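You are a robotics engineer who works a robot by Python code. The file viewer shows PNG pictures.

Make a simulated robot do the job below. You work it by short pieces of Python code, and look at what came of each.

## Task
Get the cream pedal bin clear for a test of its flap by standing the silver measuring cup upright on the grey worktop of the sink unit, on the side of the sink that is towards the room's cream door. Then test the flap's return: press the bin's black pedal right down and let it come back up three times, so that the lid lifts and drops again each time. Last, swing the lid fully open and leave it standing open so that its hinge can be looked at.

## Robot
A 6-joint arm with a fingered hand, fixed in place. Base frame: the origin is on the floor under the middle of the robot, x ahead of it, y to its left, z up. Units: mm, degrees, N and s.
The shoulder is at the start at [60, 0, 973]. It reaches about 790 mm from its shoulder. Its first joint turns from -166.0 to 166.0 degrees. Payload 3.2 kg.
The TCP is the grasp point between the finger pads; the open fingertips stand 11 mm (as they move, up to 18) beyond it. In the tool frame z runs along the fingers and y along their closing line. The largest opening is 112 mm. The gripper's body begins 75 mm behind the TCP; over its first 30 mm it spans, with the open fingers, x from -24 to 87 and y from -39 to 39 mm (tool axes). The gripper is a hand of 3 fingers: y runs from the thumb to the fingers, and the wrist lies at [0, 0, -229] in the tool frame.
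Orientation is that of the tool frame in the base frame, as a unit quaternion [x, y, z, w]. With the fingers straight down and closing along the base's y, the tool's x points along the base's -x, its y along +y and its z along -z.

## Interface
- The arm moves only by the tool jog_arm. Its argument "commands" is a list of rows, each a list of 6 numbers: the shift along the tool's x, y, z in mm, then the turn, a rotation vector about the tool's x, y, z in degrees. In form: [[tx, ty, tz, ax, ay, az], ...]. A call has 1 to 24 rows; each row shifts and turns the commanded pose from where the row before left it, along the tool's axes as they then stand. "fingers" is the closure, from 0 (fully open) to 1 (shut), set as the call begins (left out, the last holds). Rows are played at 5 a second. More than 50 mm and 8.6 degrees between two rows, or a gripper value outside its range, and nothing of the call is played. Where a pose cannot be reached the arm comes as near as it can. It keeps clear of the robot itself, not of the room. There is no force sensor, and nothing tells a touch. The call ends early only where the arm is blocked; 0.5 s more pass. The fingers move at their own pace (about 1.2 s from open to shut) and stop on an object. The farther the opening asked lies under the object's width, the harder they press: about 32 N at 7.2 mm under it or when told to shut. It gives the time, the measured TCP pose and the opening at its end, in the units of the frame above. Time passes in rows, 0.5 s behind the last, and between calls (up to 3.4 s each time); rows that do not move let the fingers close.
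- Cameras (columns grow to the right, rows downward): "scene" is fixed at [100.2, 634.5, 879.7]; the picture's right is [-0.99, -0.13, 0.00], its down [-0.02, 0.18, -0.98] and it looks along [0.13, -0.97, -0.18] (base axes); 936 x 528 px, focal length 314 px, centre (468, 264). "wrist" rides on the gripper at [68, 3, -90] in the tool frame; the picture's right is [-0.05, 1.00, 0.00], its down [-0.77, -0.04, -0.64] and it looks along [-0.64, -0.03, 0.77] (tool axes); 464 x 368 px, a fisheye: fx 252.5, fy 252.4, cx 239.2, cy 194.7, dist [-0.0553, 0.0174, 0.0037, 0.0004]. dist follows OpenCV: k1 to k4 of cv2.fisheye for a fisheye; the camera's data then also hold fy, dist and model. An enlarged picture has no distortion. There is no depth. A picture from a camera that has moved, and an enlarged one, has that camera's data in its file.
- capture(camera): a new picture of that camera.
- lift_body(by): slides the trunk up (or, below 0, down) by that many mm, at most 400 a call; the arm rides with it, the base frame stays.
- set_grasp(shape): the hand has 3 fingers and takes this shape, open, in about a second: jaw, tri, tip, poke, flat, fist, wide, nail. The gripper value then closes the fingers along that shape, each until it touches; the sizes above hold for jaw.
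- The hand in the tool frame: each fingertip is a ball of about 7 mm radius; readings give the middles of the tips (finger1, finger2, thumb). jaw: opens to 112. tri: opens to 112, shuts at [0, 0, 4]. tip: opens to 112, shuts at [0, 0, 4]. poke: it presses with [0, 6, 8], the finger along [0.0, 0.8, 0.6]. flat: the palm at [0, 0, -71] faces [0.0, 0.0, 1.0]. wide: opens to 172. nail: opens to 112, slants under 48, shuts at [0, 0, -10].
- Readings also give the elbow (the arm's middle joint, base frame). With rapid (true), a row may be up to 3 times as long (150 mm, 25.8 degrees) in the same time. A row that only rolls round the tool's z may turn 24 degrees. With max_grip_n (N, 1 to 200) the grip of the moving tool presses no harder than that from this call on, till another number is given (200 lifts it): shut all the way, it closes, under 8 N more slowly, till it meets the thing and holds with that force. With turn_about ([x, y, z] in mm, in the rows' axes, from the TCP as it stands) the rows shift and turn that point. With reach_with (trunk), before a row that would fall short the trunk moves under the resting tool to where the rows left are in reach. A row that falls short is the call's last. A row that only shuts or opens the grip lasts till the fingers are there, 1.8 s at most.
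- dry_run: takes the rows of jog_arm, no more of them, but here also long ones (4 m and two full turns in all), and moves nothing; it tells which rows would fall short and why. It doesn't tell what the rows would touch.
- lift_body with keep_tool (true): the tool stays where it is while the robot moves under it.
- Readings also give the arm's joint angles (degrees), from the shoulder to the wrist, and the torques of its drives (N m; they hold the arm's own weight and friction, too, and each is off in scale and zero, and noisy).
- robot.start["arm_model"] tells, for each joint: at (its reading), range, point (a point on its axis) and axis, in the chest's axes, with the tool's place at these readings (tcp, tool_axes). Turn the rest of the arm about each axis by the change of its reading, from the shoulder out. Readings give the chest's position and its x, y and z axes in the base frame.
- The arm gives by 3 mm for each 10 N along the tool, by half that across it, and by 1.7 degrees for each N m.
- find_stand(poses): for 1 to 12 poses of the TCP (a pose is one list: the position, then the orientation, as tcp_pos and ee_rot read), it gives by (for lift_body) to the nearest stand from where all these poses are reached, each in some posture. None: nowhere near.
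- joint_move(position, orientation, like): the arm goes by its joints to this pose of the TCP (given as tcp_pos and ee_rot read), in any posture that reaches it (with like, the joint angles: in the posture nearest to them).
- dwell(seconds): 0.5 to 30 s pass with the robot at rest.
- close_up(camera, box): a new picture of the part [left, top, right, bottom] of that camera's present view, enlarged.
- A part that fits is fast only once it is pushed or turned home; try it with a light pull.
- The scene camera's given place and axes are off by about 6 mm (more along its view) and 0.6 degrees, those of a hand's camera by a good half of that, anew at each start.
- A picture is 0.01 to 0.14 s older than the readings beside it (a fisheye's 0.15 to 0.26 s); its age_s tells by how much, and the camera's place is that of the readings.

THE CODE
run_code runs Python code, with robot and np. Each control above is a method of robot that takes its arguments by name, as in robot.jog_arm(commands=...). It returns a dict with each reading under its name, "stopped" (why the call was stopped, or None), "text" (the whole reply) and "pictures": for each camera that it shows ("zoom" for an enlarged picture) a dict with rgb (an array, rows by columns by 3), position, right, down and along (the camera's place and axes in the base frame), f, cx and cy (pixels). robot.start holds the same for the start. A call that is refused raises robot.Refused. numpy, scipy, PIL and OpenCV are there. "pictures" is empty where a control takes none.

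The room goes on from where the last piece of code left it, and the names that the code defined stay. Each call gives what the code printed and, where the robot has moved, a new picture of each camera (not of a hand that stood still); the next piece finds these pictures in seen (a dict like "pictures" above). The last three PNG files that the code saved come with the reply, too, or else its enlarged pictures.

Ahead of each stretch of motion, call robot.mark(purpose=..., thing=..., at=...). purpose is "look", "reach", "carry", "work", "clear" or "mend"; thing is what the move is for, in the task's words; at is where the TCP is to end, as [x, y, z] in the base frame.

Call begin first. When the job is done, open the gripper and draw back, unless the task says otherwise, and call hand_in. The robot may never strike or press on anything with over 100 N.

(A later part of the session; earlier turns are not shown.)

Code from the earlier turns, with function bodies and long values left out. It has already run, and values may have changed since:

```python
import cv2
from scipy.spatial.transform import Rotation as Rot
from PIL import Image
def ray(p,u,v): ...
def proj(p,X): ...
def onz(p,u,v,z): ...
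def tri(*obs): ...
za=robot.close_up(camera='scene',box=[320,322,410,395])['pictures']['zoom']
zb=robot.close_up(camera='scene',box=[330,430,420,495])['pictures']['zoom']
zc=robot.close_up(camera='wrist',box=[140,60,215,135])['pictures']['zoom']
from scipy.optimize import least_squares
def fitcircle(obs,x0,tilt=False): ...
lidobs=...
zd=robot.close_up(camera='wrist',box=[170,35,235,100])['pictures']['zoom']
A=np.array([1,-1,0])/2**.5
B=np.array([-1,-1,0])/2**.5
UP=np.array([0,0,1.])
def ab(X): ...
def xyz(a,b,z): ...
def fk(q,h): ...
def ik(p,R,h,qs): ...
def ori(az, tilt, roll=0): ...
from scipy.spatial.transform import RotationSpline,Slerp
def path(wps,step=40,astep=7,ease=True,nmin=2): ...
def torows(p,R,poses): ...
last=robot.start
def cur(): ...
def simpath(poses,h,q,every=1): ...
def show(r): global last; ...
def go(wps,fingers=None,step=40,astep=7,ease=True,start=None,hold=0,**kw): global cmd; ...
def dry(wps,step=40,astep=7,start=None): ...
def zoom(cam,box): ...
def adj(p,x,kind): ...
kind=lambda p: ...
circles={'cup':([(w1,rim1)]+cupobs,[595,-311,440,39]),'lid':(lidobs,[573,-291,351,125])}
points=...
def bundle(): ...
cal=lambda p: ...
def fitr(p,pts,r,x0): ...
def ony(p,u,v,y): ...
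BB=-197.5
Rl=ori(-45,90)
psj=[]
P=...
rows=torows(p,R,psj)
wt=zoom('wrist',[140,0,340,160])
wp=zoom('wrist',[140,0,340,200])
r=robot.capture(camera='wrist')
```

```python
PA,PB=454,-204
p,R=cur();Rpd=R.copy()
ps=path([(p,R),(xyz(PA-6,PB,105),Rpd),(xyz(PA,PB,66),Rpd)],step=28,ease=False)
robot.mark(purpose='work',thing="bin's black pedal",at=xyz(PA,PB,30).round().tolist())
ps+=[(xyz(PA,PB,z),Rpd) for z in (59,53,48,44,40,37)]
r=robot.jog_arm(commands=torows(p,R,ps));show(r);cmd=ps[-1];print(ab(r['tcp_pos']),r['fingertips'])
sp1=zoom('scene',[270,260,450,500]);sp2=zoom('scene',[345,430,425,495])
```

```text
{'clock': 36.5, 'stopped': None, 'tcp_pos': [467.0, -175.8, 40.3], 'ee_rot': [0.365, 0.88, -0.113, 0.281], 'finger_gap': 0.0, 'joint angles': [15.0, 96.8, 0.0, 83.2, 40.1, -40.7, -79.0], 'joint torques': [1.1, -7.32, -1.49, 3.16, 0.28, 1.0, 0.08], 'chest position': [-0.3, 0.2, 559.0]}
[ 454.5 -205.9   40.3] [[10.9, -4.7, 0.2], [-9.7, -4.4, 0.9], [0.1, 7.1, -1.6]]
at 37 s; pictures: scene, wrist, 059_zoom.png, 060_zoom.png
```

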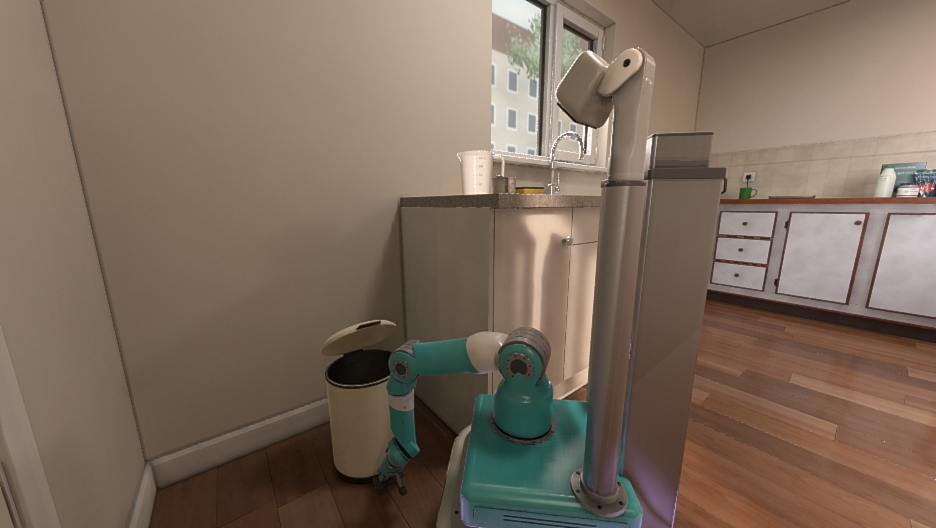

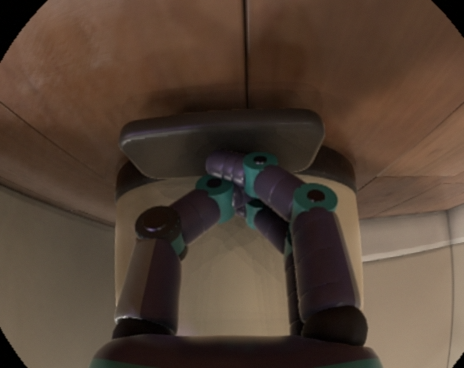

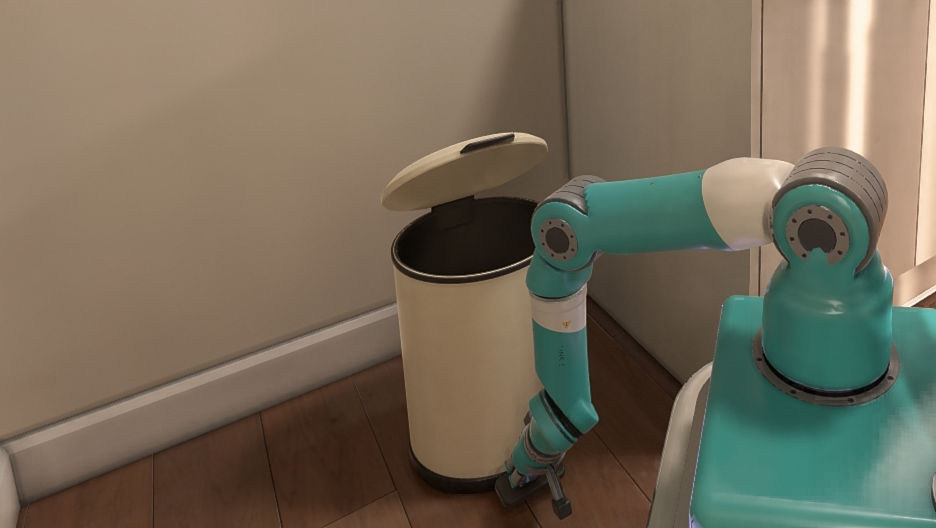

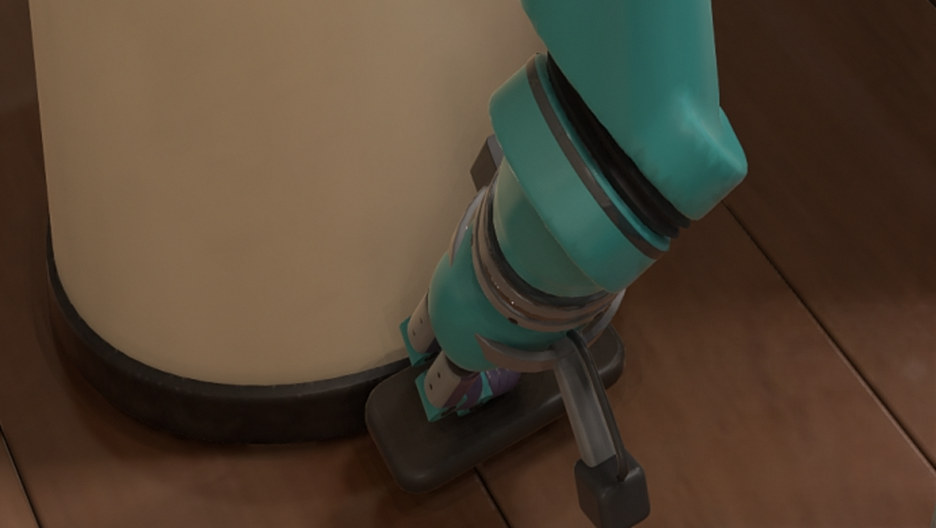

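```python
def onb(p,u,v,b):
    o,d=ray(cal(p),u,v);return ab(o+d*(b-o@B)/(d@B))
def lidang(p,u,v):
    X=onb(p,u,v,-199);return X,np.degrees(np.arctan2(X[2]-348,HA-X[0])),np.hypot(X[2]-348,HA-X[0])
HA=735
print('tab',lidang(sp1,490,143),'hinge',onb(sp1,453,200,-199))
print('pedal corner',onb(zb,487,440,-244),onb(sp2,412,481,-244))
def press(zs,**kw):
    global cmd
    ps=[(xyz(PA,PB,z),Rpd) for z in zs]
    r=robot.jog_arm(commands=torows(*cmd,ps),**kw);show(r);cmd=ps[-1];print(ab(r['tcp_pos']),r['fingertips'])
press([34,31,28,26])
sp3=zoom('scene',[270,260,450,500]);sp4=zoom('scene',[345,435,425,500])
```

```text
tab (array([ 530.5, -199. ,  513.7]), np.float64(39.020746910252086), np.float64(263.24351201440373)) hinge [ 726.7 -199.   351.5]
pedal corner [ 436.5 -244.    38.9] [ 432.9 -244.    23.6]
{'clock': 39.6, 'stopped': None, 'tcp_pos': [467.0, -176.6, 28.9], 'ee_rot': [0.364, 0.881, -0.112, 0.28], 'finger_gap': 0.0, 'joint angles': [15.2, 99.2, 0.0, 80.1, 40.2, -39.9, -79.9], 'joint torques': [0.92, -10.32, -1.31, 1.83, 0.19, 0.58, 0.06], 'chest position': [-0.2, 0.2, 559.0]}
[ 455.1 -205.3   28.9] [[10.9, -4.7, 0.2], [-9.7, -4.4, 0.9], [0.1, 7.1, -1.6]]
at 40 s; pictures: scene, wrist, 063_zoom.png, 064_zoom.png
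```

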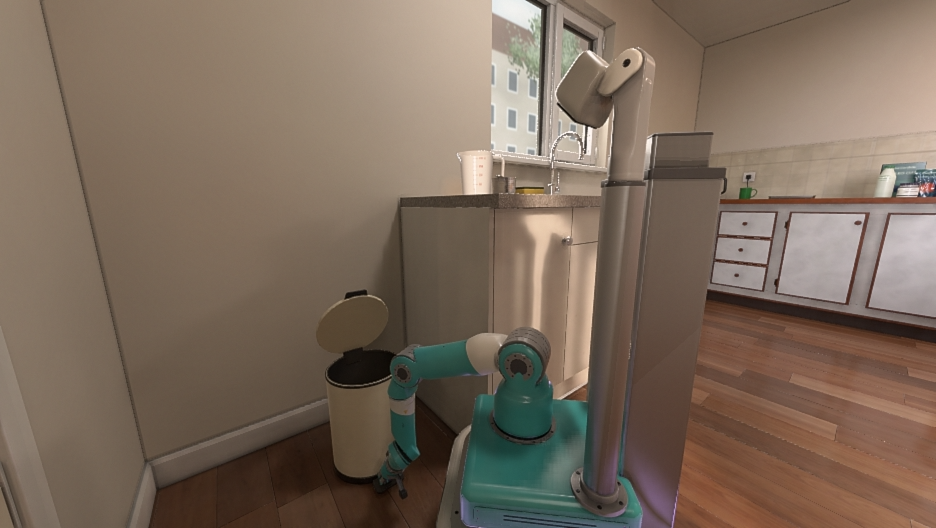

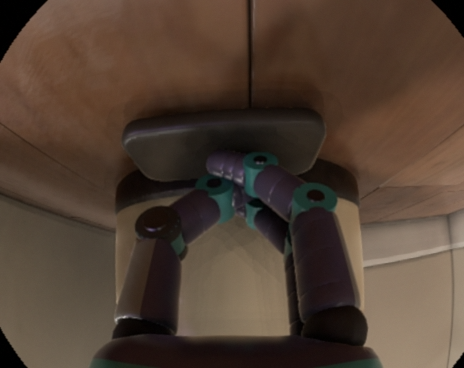

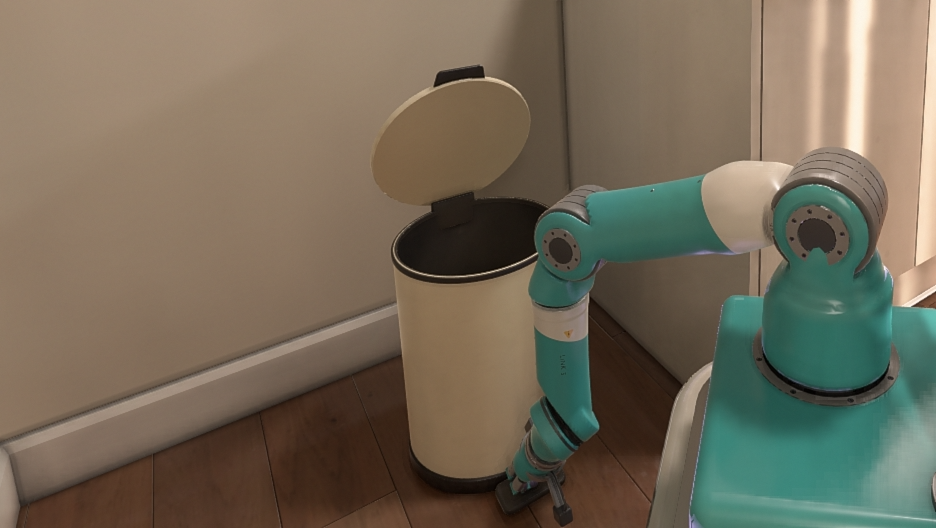

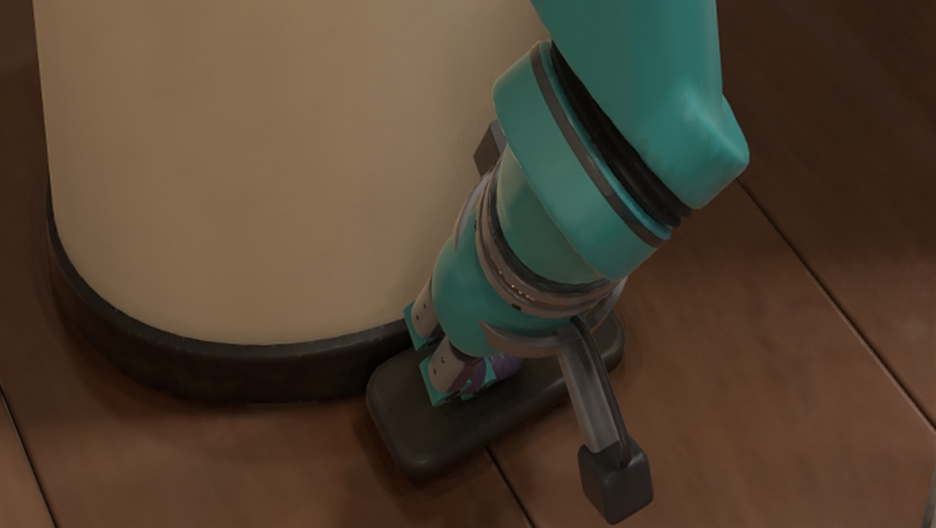

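```python
print('tab',lidang(sp3,459,68))
press([24,22,21])
sp5=zoom('scene',[270,260,450,500]);sp6=zoom('scene',[345,435,425,500])
```

```text
tab (array([ 641.4, -199. ,  598.7]), np.float64(69.52412304285654), np.float64(267.5751303411401))
{'clock': 42.5, 'stopped': None, 'tcp_pos': [468.2, -177.3, 27.4], 'ee_rot': [0.364, 0.88, -0.114, 0.282], 'finger_gap': 0.0, 'joint angles': [15.0, 99.8, 0.0, 79.1, 40.6, -39.8, -80.2], 'joint torques': [1.2, -0.91, -1.49, 4.92, 0.73, 2.04, 0.06], 'chest position': [-0.2, 0.2, 559.0]}
[ 456.4 -205.7   27.4] [[10.0, -6.5, -1.9], [-9.7, -4.4, 0.9], [0.1, 7.1, -1.6]]
at 43 s; pictures: scene, wrist, 067_zoom.png, 068_zoom.png
```

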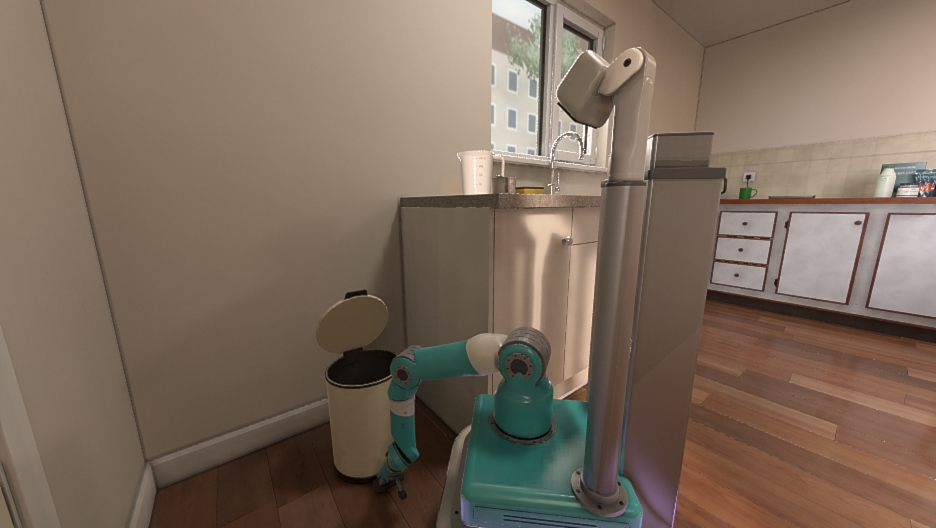

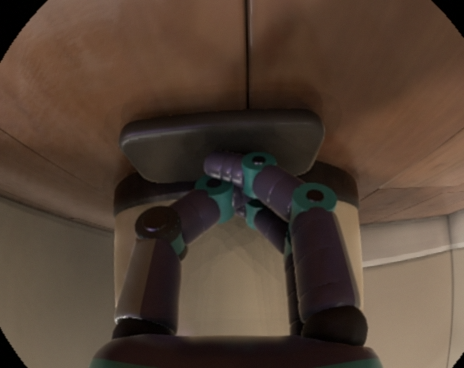

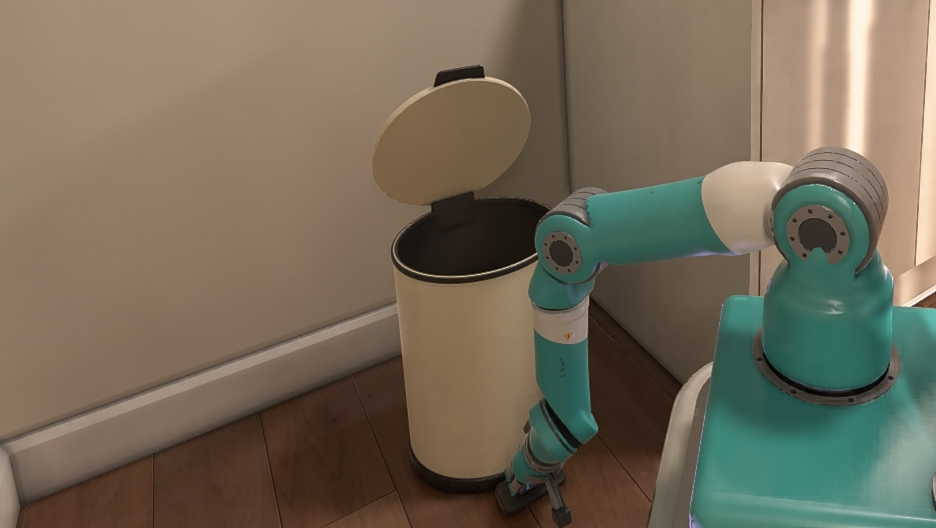

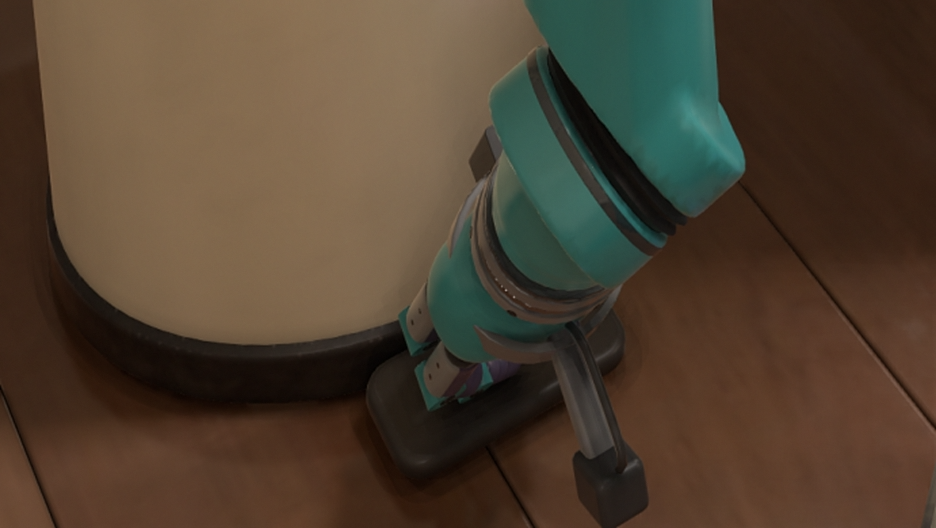

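```python
robot.mark(purpose='work',thing="bin's black pedal",at=xyz(PA,PB,66).round().tolist())
press([28,35,42,49,56,62,66])
sq1=zoom('scene',[270,260,450,500]);sq2=zoom('scene',[320,322,410,395])
```

```text
{'clock': 44.2, 'stopped': None, 'tcp_pos': [463.1, -178.7, 65.0], 'ee_rot': [0.366, 0.881, -0.112, 0.279], 'finger_gap': 0.0, 'joint angles': [15.4, 91.8, 0.0, 89.6, 39.0, -42.0, -77.4], 'joint torques': [-0.2, -16.89, -1.35, -0.16, 0.05, -0.18, 0.0], 'chest position': [-0.0, 0.7, 557.1]}
[ 453.8 -201.1   65. ] [[11.0, -3.6, 1.0], [-9.7, -4.4, 0.9], [0.1, 7.1, -1.6]]
at 44 s; pictures: scene, wrist, 071_zoom.png, 072_zoom.png
```

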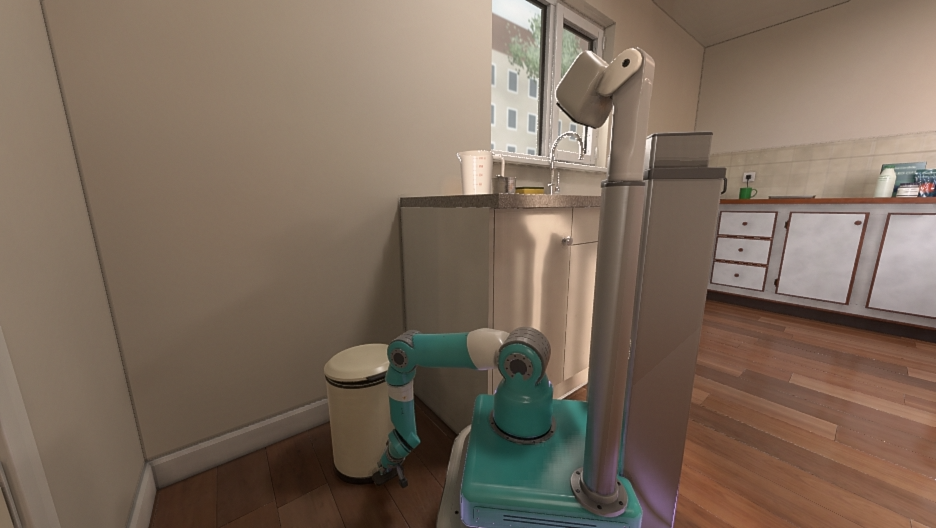

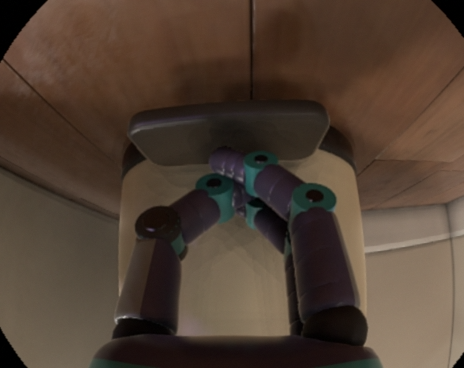

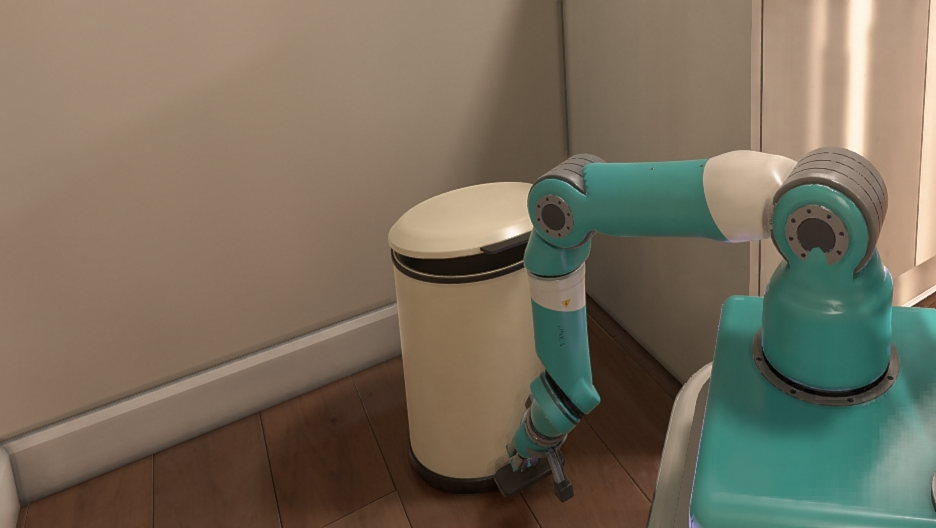

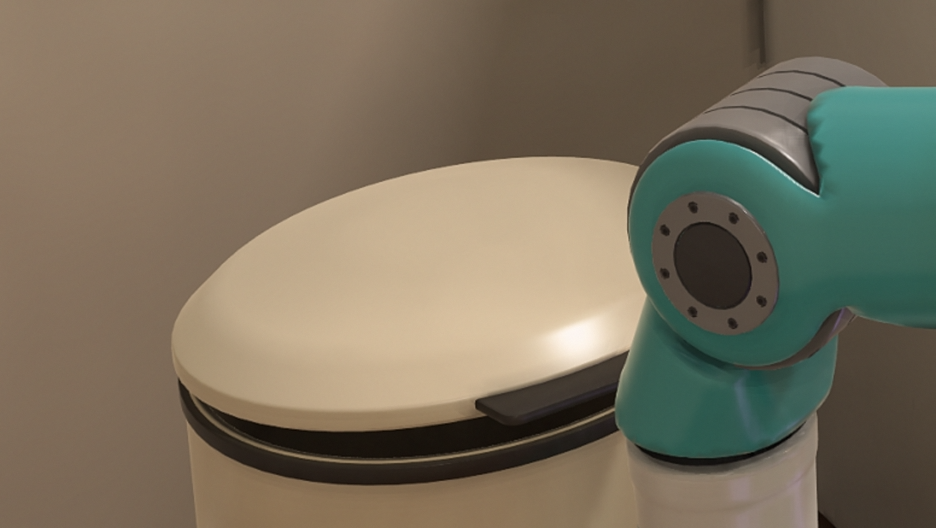

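```python
def g(p): return cv2.cvtColor(p['rgb'],cv2.COLOR_RGB2GRAY).astype(float)
def liddiff(p): return np.abs(cv2.GaussianBlur(g(p)-g(za),(0,0),2))[400:490,250:600].mean()
shots=[]
c0=zoom('scene',[320,322,410,395]);print('diff to shut',liddiff(c0),'was',liddiff(sq2));shots.append(c0)
if liddiff(c0)<0.3*liddiff(sq2):
    robot.mark(purpose='work',thing="bin's black pedal",at=xyz(PA,PB,27).round().tolist())
    press([60,53,46,39,33,28,24,22,22])
    shots.append(zoom('scene',[270,260,450,500]));shots.append(zoom('scene',[345,435,425,500]))
    robot.mark(purpose='work',thing="bin's black pedal",at=xyz(PA,PB,66).round().tolist())
    press([28,36,45,54,62,66])
    shots.append(zoom('scene',[320,322,410,395]))
Image.fromarray(np.vstack([np.hstack([cv2.resize(s['rgb'],(624,352)) for s in shots[i:i+2]]) for i in range(0,len(shots),2)])).save('p2.png')
```

```text
diff to shut 3.1046913591006144 was 50.08922352075777
{'clock': 48.2, 'stopped': None, 'tcp_pos': [466.6, -177.1, 27.3], 'ee_rot': [0.365, 0.881, -0.114, 0.28], 'finger_gap': 0.0, 'joint angles': [15.1, 99.6, 0.0, 79.4, 40.5, -39.8, -80.2], 'joint torques': [0.95, -6.04, -1.29, 2.95, 0.28, 1.36, 0.08], 'chest position': [-0.5, 0.9, 557.2]}
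[ 455.2 -204.7   27.3] [[10.0, -6.6, -0.1], [-9.7, -4.4, 0.9], [0.1, 7.1, -1.6]]
{'clock': 49.7, 'stopped': None, 'tcp_pos': [465.1, -177.0, 64.9], 'ee_rot': [0.365, 0.881, -0.112, 0.279], 'finger_gap': 0.0, 'joint angles': [15.3, 91.7, 0.0, 89.6, 39.2, -41.9, -77.5], 'joint torques': [-0.2, -16.86, -1.46, -0.31, 0.07, -0.23, 0.02], 'chest position': [-0.0, 0.7, 557.1]}
[ 454.  -203.7   64.9] [[10.2, -4.8, 1.1], [-9.7, -4.4, 0.9], [0.1, 7.1, -1.6]]
at 50 s; pictures: scene, wrist, p2.png
```

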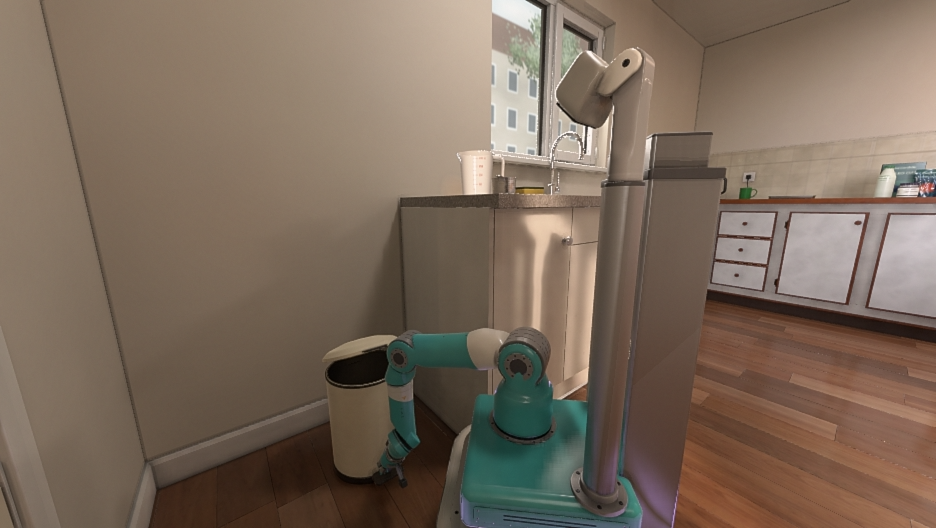

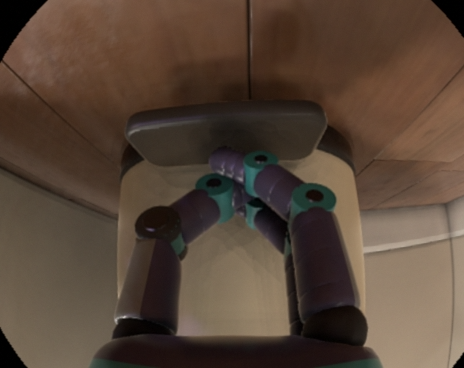

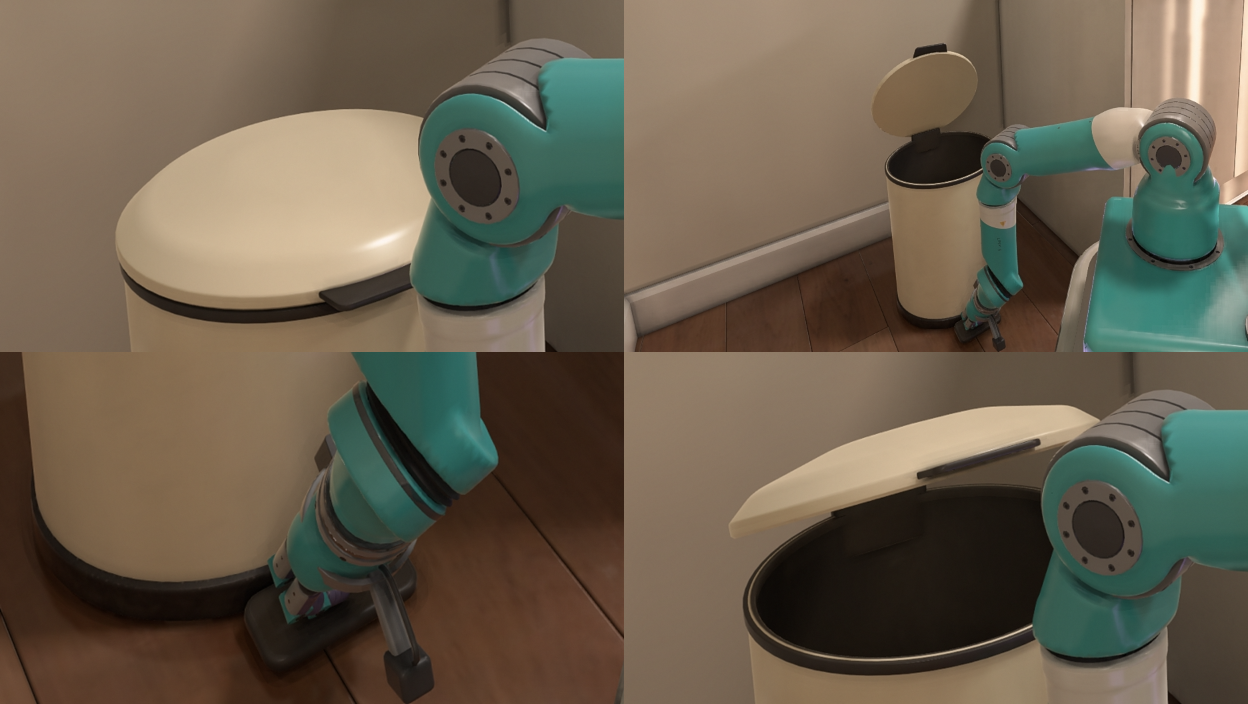

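```python
shots=[]
c0=zoom('scene',[320,322,410,395]);print('diff to shut',liddiff(c0));shots.append(c0)
assert liddiff(c0)<6
TB=-201
up=[(xyz(PA,PB,z),Rpd) for z in (28,36,46,58)]
up+=path([up[-1],(xyz(445,PB,110),ori(-45,42)),(xyz(432,PB,215),ori(-45,66)),(xyz(438,TB,318),Rl)],step=34,astep=6.5,ease=False)
up.insert(-1,((up[-1][0]*.7+up[-2][0]*.3),Slerp([0,1],Rot.from_matrix([up[-2][1],up[-1][1]]))(.7).as_matrix()))
d=robot.dry_run(commands=torows(*cmd,up));print(len(up),d['text'])
assert 'every row is in reach' in d['text']
robot.mark(purpose='work',thing="bin's black pedal",at=xyz(PA,PB,27).round().tolist())
press([60,53,46,39,33,28,24,22,22])
shots.append(zoom('scene',[270,260,450,500]));shots.append(zoom('scene',[345,435,425,500]))
print('pedal vs first stop',np.abs(cv2.GaussianBlur(g(shots[-1])-g(sp6),(0,0),2))[400:490,360:470].mean(),'lid',np.abs(cv2.GaussianBlur(g(shots[-2])-g(sp5),(0,0),2))[55:200,360:540].mean())
robot.mark(purpose='reach',thing="bin's lid",at=up[-1][0].round().tolist())
r=robot.jog_arm(commands=torows(*cmd,up));show(r);cmd=up[-1];print(ab(r['tcp_pos']),r['fingertips'])
shots.append(zoom('scene',[320,322,410,395]))
Image.fromarray(np.vstack([np.hstack([cv2.resize(s['rgb'],(624,352)) for s in shots[i:i+2]]) for i in range(0,len(shots),2)])).save('p3.png')
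```

```text
diff to shut 3.1420923008855324
14 every row is in reach
fingertips at the last pose, as now bent (base frame): [[450.0, -170.0, 307.0], [450.0, -170.0, 327.0], [455.0, -160.0, 317.0]]
{'clock': 53.7, 'stopped': None, 'tcp_pos': [466.3, -175.9, 27.4], 'ee_rot': [0.364, 0.881, -0.114, 0.281], 'finger_gap': 0.0, 'joint angles': [15.0, 99.6, 0.0, 79.6, 40.5, -40.0, -80.0], 'joint torques': [0.38, -5.75, -1.31, 3.1, 0.25, 1.49, 0.07], 'chest position': [-0.5, 0.9, 557.2]}
[ 454.1 -205.3   27.4] [[9.9, -6.1, -1.2], [-9.7, -4.4, 0.9], [0.1, 7.1, -1.6]]
pedal vs first stop 0.7620220308732467 lid 0.18239697069084201
{'clock': 57.0, 'stopped': None, 'tcp_pos': [451.5, -164.2, 317.0], 'ee_rot': [0.269, 0.654, -0.274, 0.652], 'finger_gap': 0.0, 'joint angles': [0.7, 80.7, 0.0, 121.7, 96.3, -133.9, -24.7], 'joint torques': [-0.12, -14.38, -1.59, 1.17, 0.15, -0.27, 0.03], 'chest position': [-0.0, 0.7, 557.1]}
[ 435.4 -203.2  317. ] [[9.8, -3.7, 1.7], [-9.7, -4.4, 0.9], [0.1, 7.1, -1.6]]
at 57 s; pictures: scene, wrist, p3.png
```

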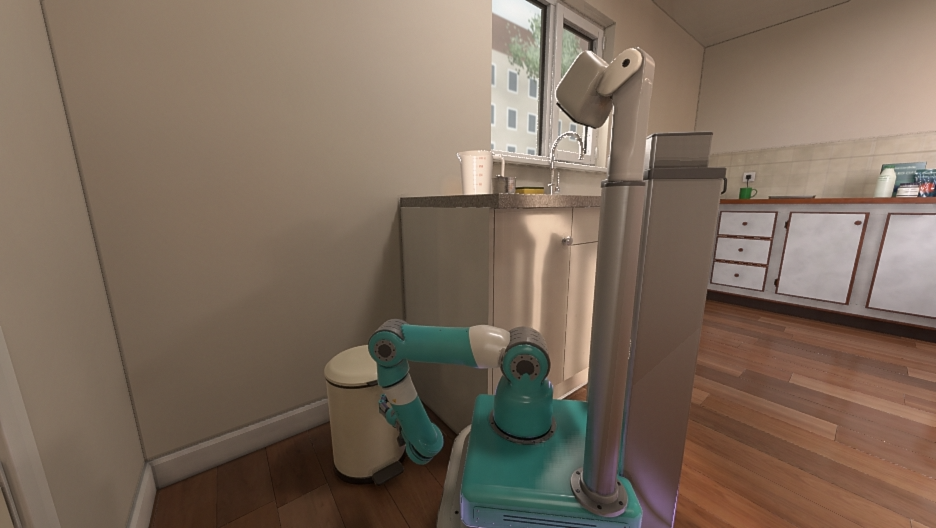

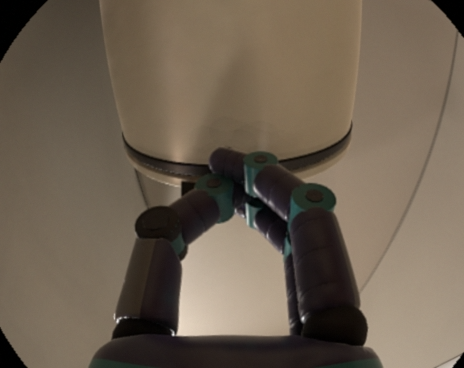

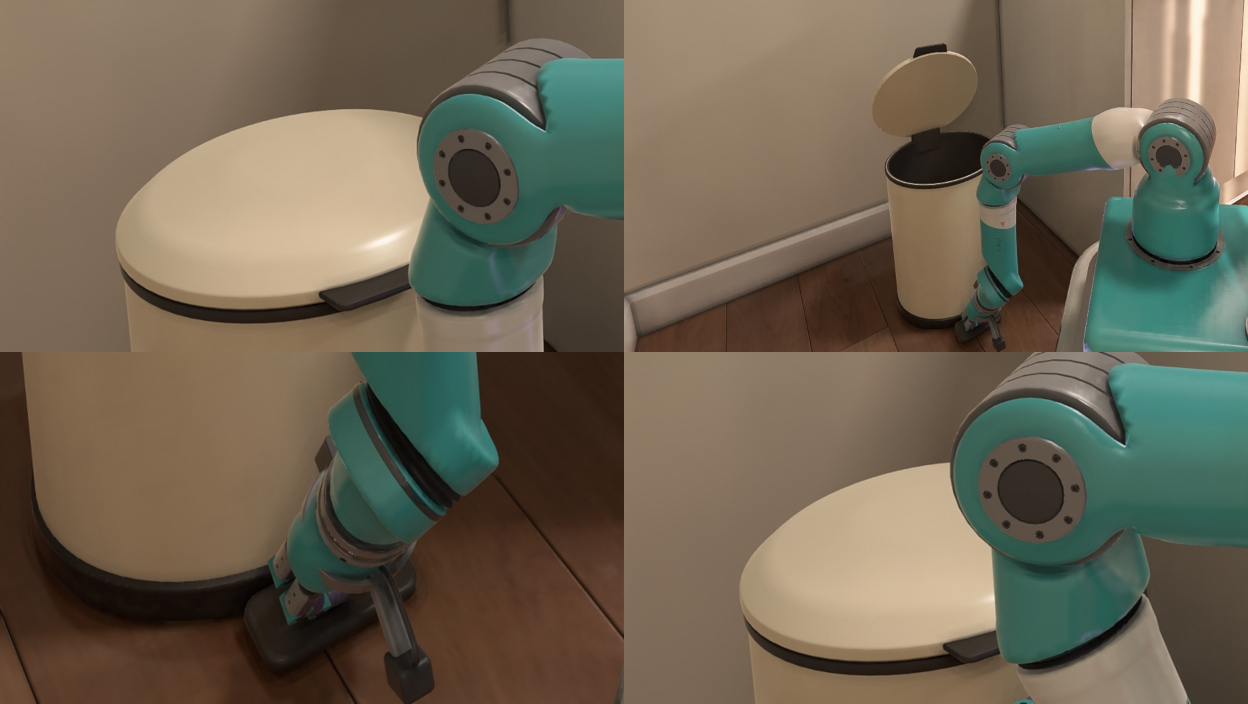

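```python
wr=zoom('wrist',[110,90,370,230]);sr=zoom('scene',[340,360,440,440])
pts=[onb(za,590,433,-199),onb(sq2,590,390,-199),onb(sp1,490,143,-199),onb(sp3,459,68,-199)];print(pts)
th=np.linspace(-1.3,1.3,11)
for z in (335,345):
    print(z,proj(cal(wr),[xyz(607-125*np.cos(t),-199+125*np.sin(t),z) for t in th]).round().tolist())
print('tab',proj(cal(wr),[xyz(460,-163,350),xyz(483,-161,350)]))
```

```text
[array([ 462.5, -199. ,  353.1]), array([ 459.4, -199. ,  374.2]), array([ 530.5, -199. ,  513.7]), array([ 641.4, -199. ,  598.7])]
335 [[417.0, 160.0], [415.0, 180.0], [394.0, 202.0], [352.0, 223.0], [290.0, 239.0], [216.0, 246.0], [143.0, 244.0], [85.0, 232.0], [47.0, 215.0], [30.0, 195.0], [30.0, 176.0]]
345 [[413.0, 176.0], [410.0, 197.0], [390.0, 220.0], [348.0, 242.0], [288.0, 258.0], [217.0, 266.0], [148.0, 263.0], [91.0, 250.0], [54.0, 232.0], [36.0, 212.0], [36.0, 191.0]]
tab [[129.3 308.7]
 [135.7 276. ]]
at 59 s; pictures: 089_zoom.png, 090_zoom.png
```

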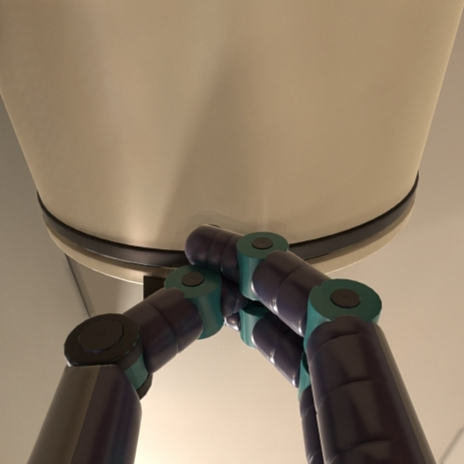

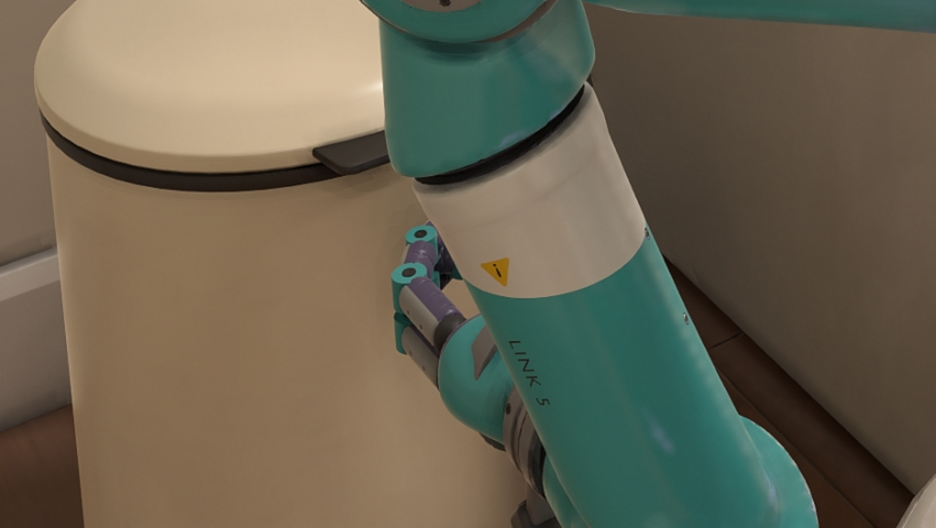

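```python
H=np.array([732,346.])
def arc(ph,rho):
    t=np.radians(ph);return (xyz(H[0]-rho*np.cos(t)-1,TB-2,H[1]+rho*np.sin(t)-9.7),Rl)
ps=[(xyz(447,TB-2,318),Rl),(xyz(460,TB-2,319),Rl),(xyz(467.5,TB-2,322),Rl)]
ps+=[arc(*x) for x in [(-1,263),(1.5,263),(5,262),(10,258),(16,251),(23,243),(30,238),(37,236),(44,236),(51,236),(58,236),(65,236),(72,236),(78,236),(83,236),(86,236),(88,236)]]
p,R=cur();rows=torows(p,R,ps)
d=robot.dry_run(commands=rows);print(len(rows),d['text'])
assert 'every row is in reach' in d['text']
robot.mark(purpose='work',thing="bin's lid",at=ps[-1][0].round().tolist())
r=robot.jog_arm(commands=rows);show(r);cmd=ps[-1];print(ab(r['tcp_pos']),ab(ps[-1][0]),r['fingertips'])
sl1=zoom('scene',[270,260,450,500]);sl2=zoom('scene',[295,265,415,385])
```

```text
20 every row is in reach
fingertips at the last pose, as now bent (base frame): [[652.0, -373.0, 563.0], [652.0, -373.0, 583.0], [658.0, -363.0, 574.0]]
{'clock': 65.5, 'stopped': None, 'tcp_pos': [653.9, -369.9, 574.1], 'ee_rot': [0.271, 0.651, -0.273, 0.655], 'finger_gap': 0.0, 'joint angles': [25.6, 52.5, 0.0, 76.3, 42.6, -50.1, -99.4], 'joint torques': [-0.08, -20.15, -1.33, -3.78, -0.22, -0.62, 0.07], 'chest position': [-0.0, 0.7, 557.2]}
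[ 723.9 -200.8  574.1] [ 722.8 -203.   572.2] [[9.8, -3.7, 1.7], [-9.7, -4.4, 0.9], [0.1, 7.1, -1.6]]
at 66 s; pictures: scene, wrist, 093_zoom.png, 094_zoom.png
```

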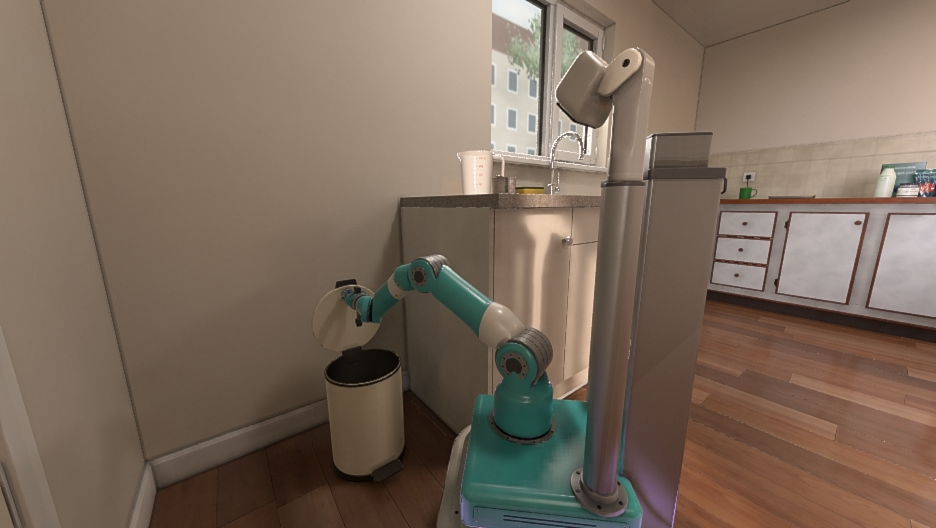

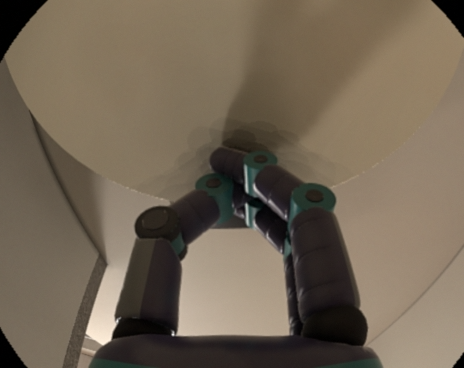

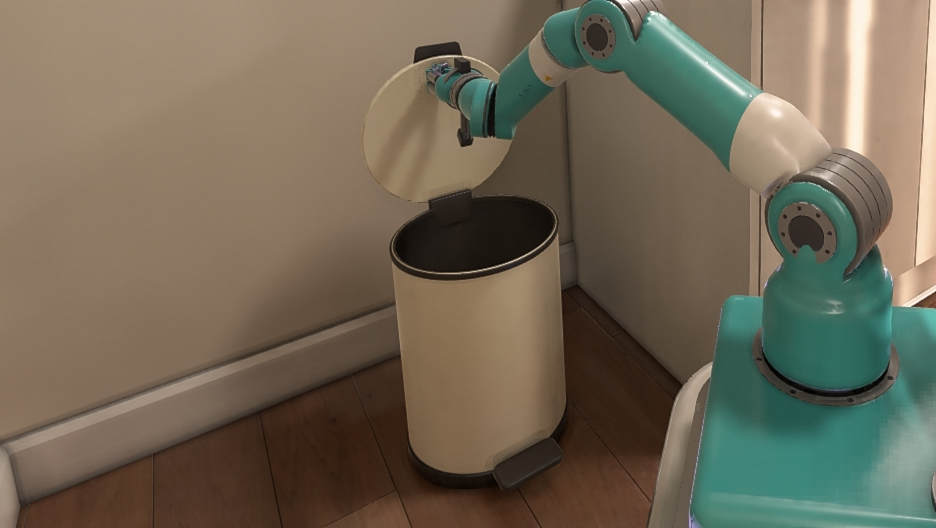

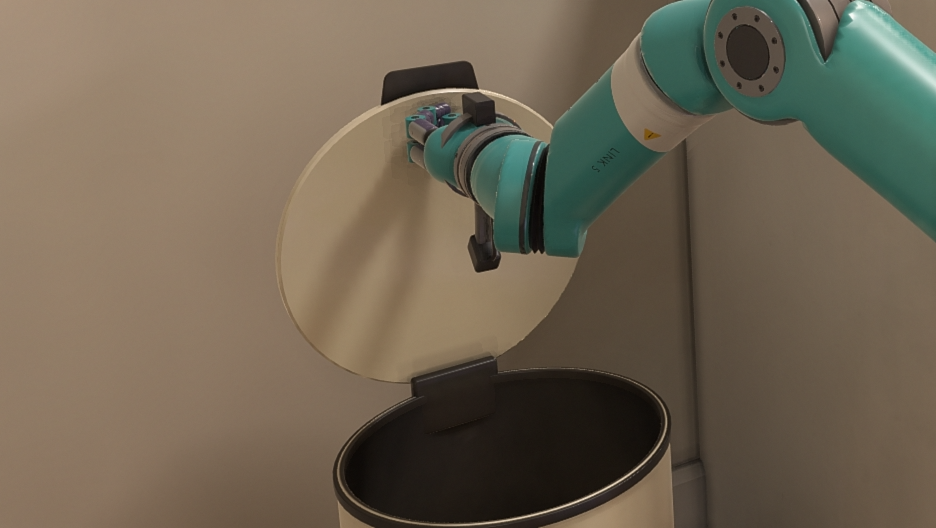

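```python
zb2=zoom('scene',[330,430,420,495]);sl3=zoom('scene',[295,265,415,385]);za2=zoom('scene',[320,322,410,395])
Image.fromarray(np.vstack([((zb['rgb'].astype(int)+zb2['rgb'])*0.9).clip(0,255).astype(np.uint8),((za['rgb'].astype(int)+za2['rgb'])*0.6).clip(0,255).astype(np.uint8)])).save('ov.png')
Image.fromarray(zb2['rgb']).save('zb2.png');Image.fromarray(sl3['rgb']).save('sl3.png')
print(onb(sl2,428,65,-199))
r=robot.capture(camera='wrist');print(r['text'])
```

```text
[ 743.2 -199.   617.4]
taken
at 69 s; pictures: ov.png, zb2.png, sl3.png
```

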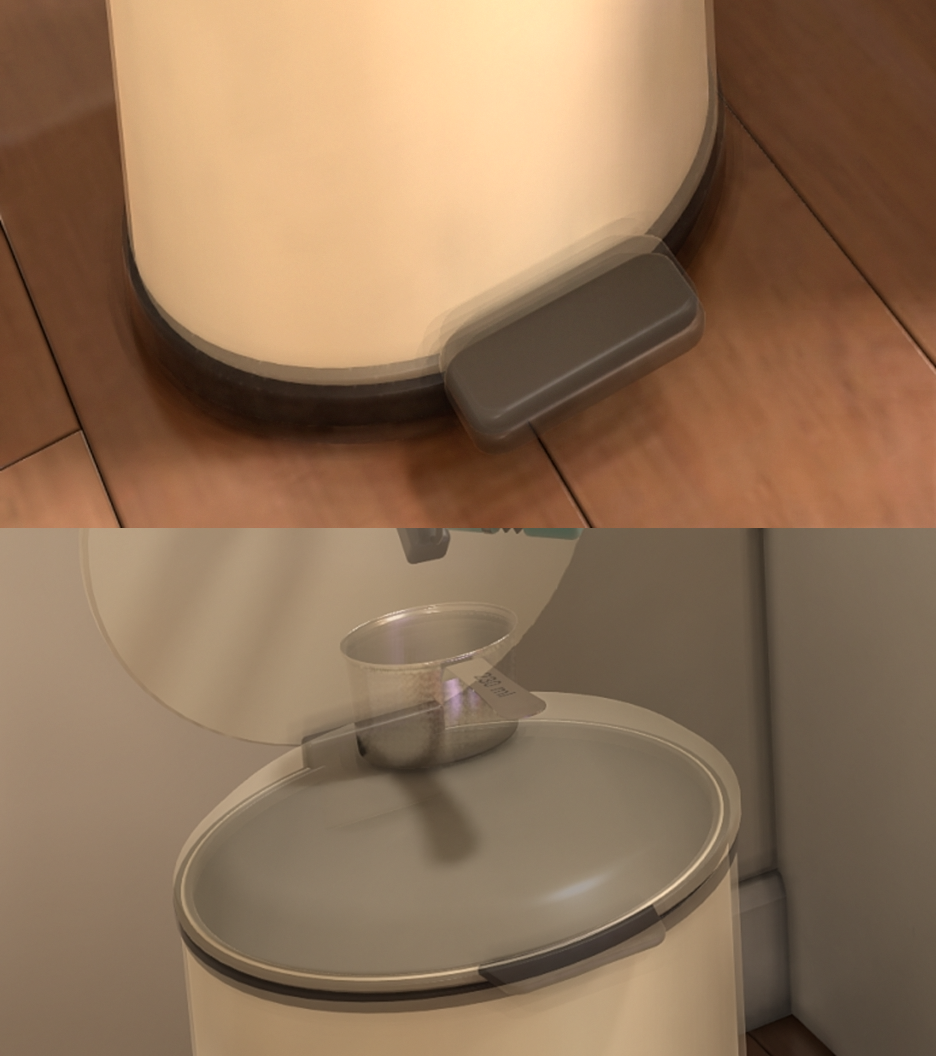

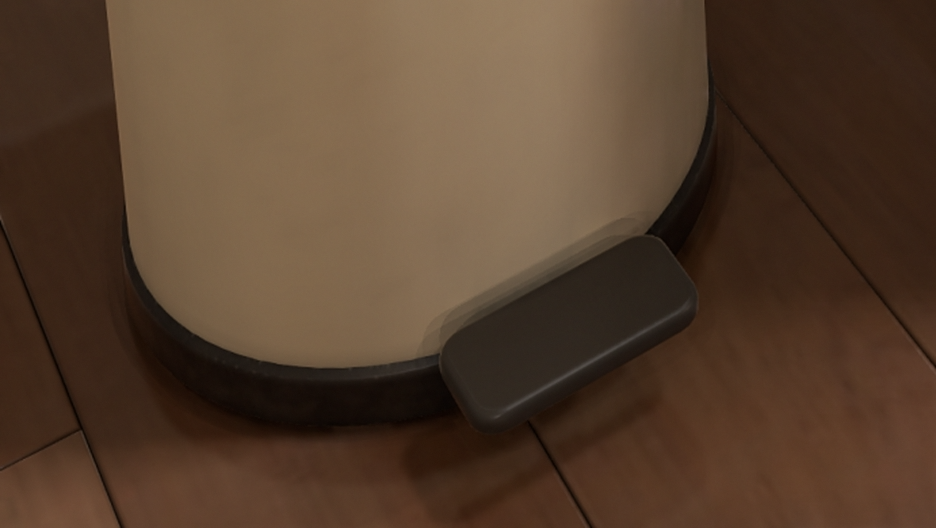

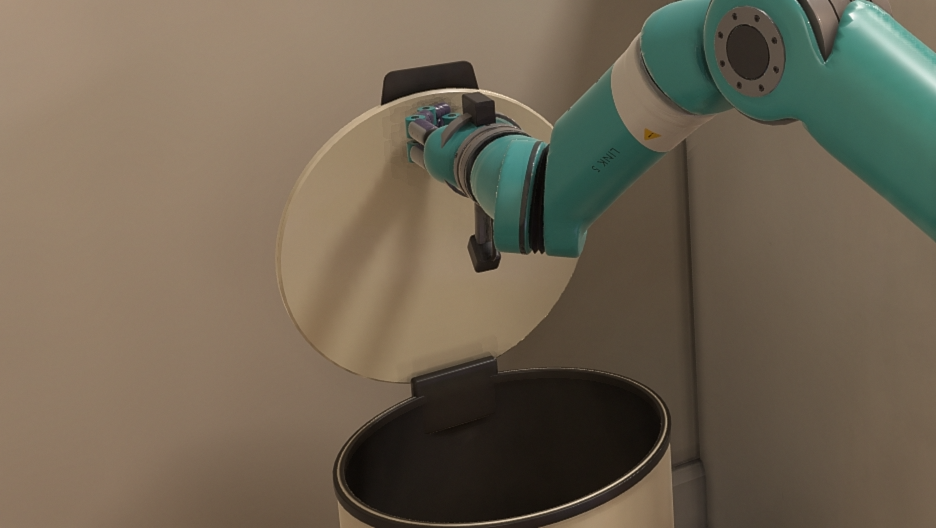

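```python
def shift(p1,p2,box,m=30):
    a=g(p1).astype(np.float32);b=g(p2).astype(np.float32)
    e=lambda im:cv2.magnitude(cv2.Sobel(cv2.GaussianBlur(im,(0,0),1.5),5,1,0),cv2.Sobel(cv2.GaussianBlur(im,(0,0),1.5),5,0,1))
    a,b=e(a),e(b);l,t,r_,bt=box
    res=cv2.matchTemplate(b[t-m:bt+m,l-m:r_+m],a[t:bt,l:r_],cv2.TM_CCOEFF_NORMED);_,mx,_,loc=cv2.minMaxLoc(res)
    return loc[0]-m,loc[1]-m,round(mx,2)
print('pedal',shift(zb,zb2,(440,250,710,460)),'foot left',shift(zb,zb2,(115,200,200,360)),'foot right',shift(zb,zb2,(670,70,730,230)))
print('rim left',shift(sp5,sl1,(385,225,425,285),12),'hinge',shift(sp5,sl1,(428,205,478,230),12))
def tip(X,e):
    v=ab(X)-[730,0,0];c,s=np.cos(np.radians(e)),np.sin(np.radians(e))
    return xyz(730+v[0]*c+v[2]*s,v[1],-v[0]*s+v[2]*c)
for nm,p,X in [('pedal',zb,xyz(452,-201,44)),('foot left',zb,xyz(640,-318,25)),('foot right',zb,xyz(545,-92,25)),('rim left',sp5,xyz(620,-322,345)),('hinge',sp5,xyz(730,-199,340))]:
    q=cal(p);print(nm,'slide10',proj(q,X+10*A)-proj(q,X),'tip2',proj(q,tip(X,2))-proj(q,X))
```

```text
pedal (-7, -19, 0.89) foot left (-6, -17, 0.99) foot right (-9, -16, 0.99)
rim left (-1, -3, 0.92) hinge (-2, -2, 0.98)
pedal slide10 [[-10.5 -16.7]] tip2 [[ -3.2 -24.1]]
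foot left slide10 [[ -6.6 -14.7]] tip2 [[-1.3 -7.8]]
foot right slide10 [[-10.2 -13.1]] tip2 [[ -1.7 -13.9]]
rim left slide10 [[-1.8 -2.9]] tip2 [[-2.4 -5.8]]
hinge slide10 [[-1.9 -2.2]] tip2 [[-2.3 -2.5]]
at 69 s; pictures: none, as the robot has not moved
```

```python
Wl=robot.capture(camera='wrist')['pictures']['wrist']
wl1=zoom('wrist',[140,110,340,260]);sl4=zoom('scene',[320,272,390,322])
def fitlid(obs,x0=(742,-199,472,90,125)):
    def res(x):
        t=np.radians(x[3]);n=np.sin(t)*A+np.cos(t)*UP;c=xyz(*x[:3]);o_=[]
        for p,pts in obs:
            for u,v in pts:
                o,d=ray(cal(p),u,v);s=((c-o)@n)/(d@n);X=o+d*s;o_.append((np.linalg.norm(X-c)-x[4])*abs(d@n)**.5/(0.6+s*0.001))
        return o_+[(x[4]-125)/2]
    s=least_squares(res,x0);return s.x,np.abs(s.fun).max()
lw=[(6,62),(32,112),(65,150),(100,175),(140,193),(170,201),(335,186),(380,163),(420,130),(450,90)]
ls=[(282,262),(290,210),(315,162),(350,126),(400,99),(440,93),(510,100),(545,120),(572,275),(545,318),(510,350),(400,381),(350,370),(310,340),(290,305)]
print(fitlid([(Wl,lw),(sl3,ls)]))
l70=[(372,160),(380,128),(405,101),(440,85),(470,78),(505,84),(525,102),(529,125),(520,155),(495,181),(420,205),(390,197),(376,180)]
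print(fitlid([(sp5,l70)],(690,-199,465,70,125)))
```

```text
(array([ 734.2, -203.2,  474.6,   89.6,  122.1]), np.float64(1.9503589413104647))
(array([ 691. , -198.3,  462.4,   70.6,  124.9]), np.float64(1.7724046234349407))
at 71 s; pictures: 101_zoom.png, 102_zoom.png
```

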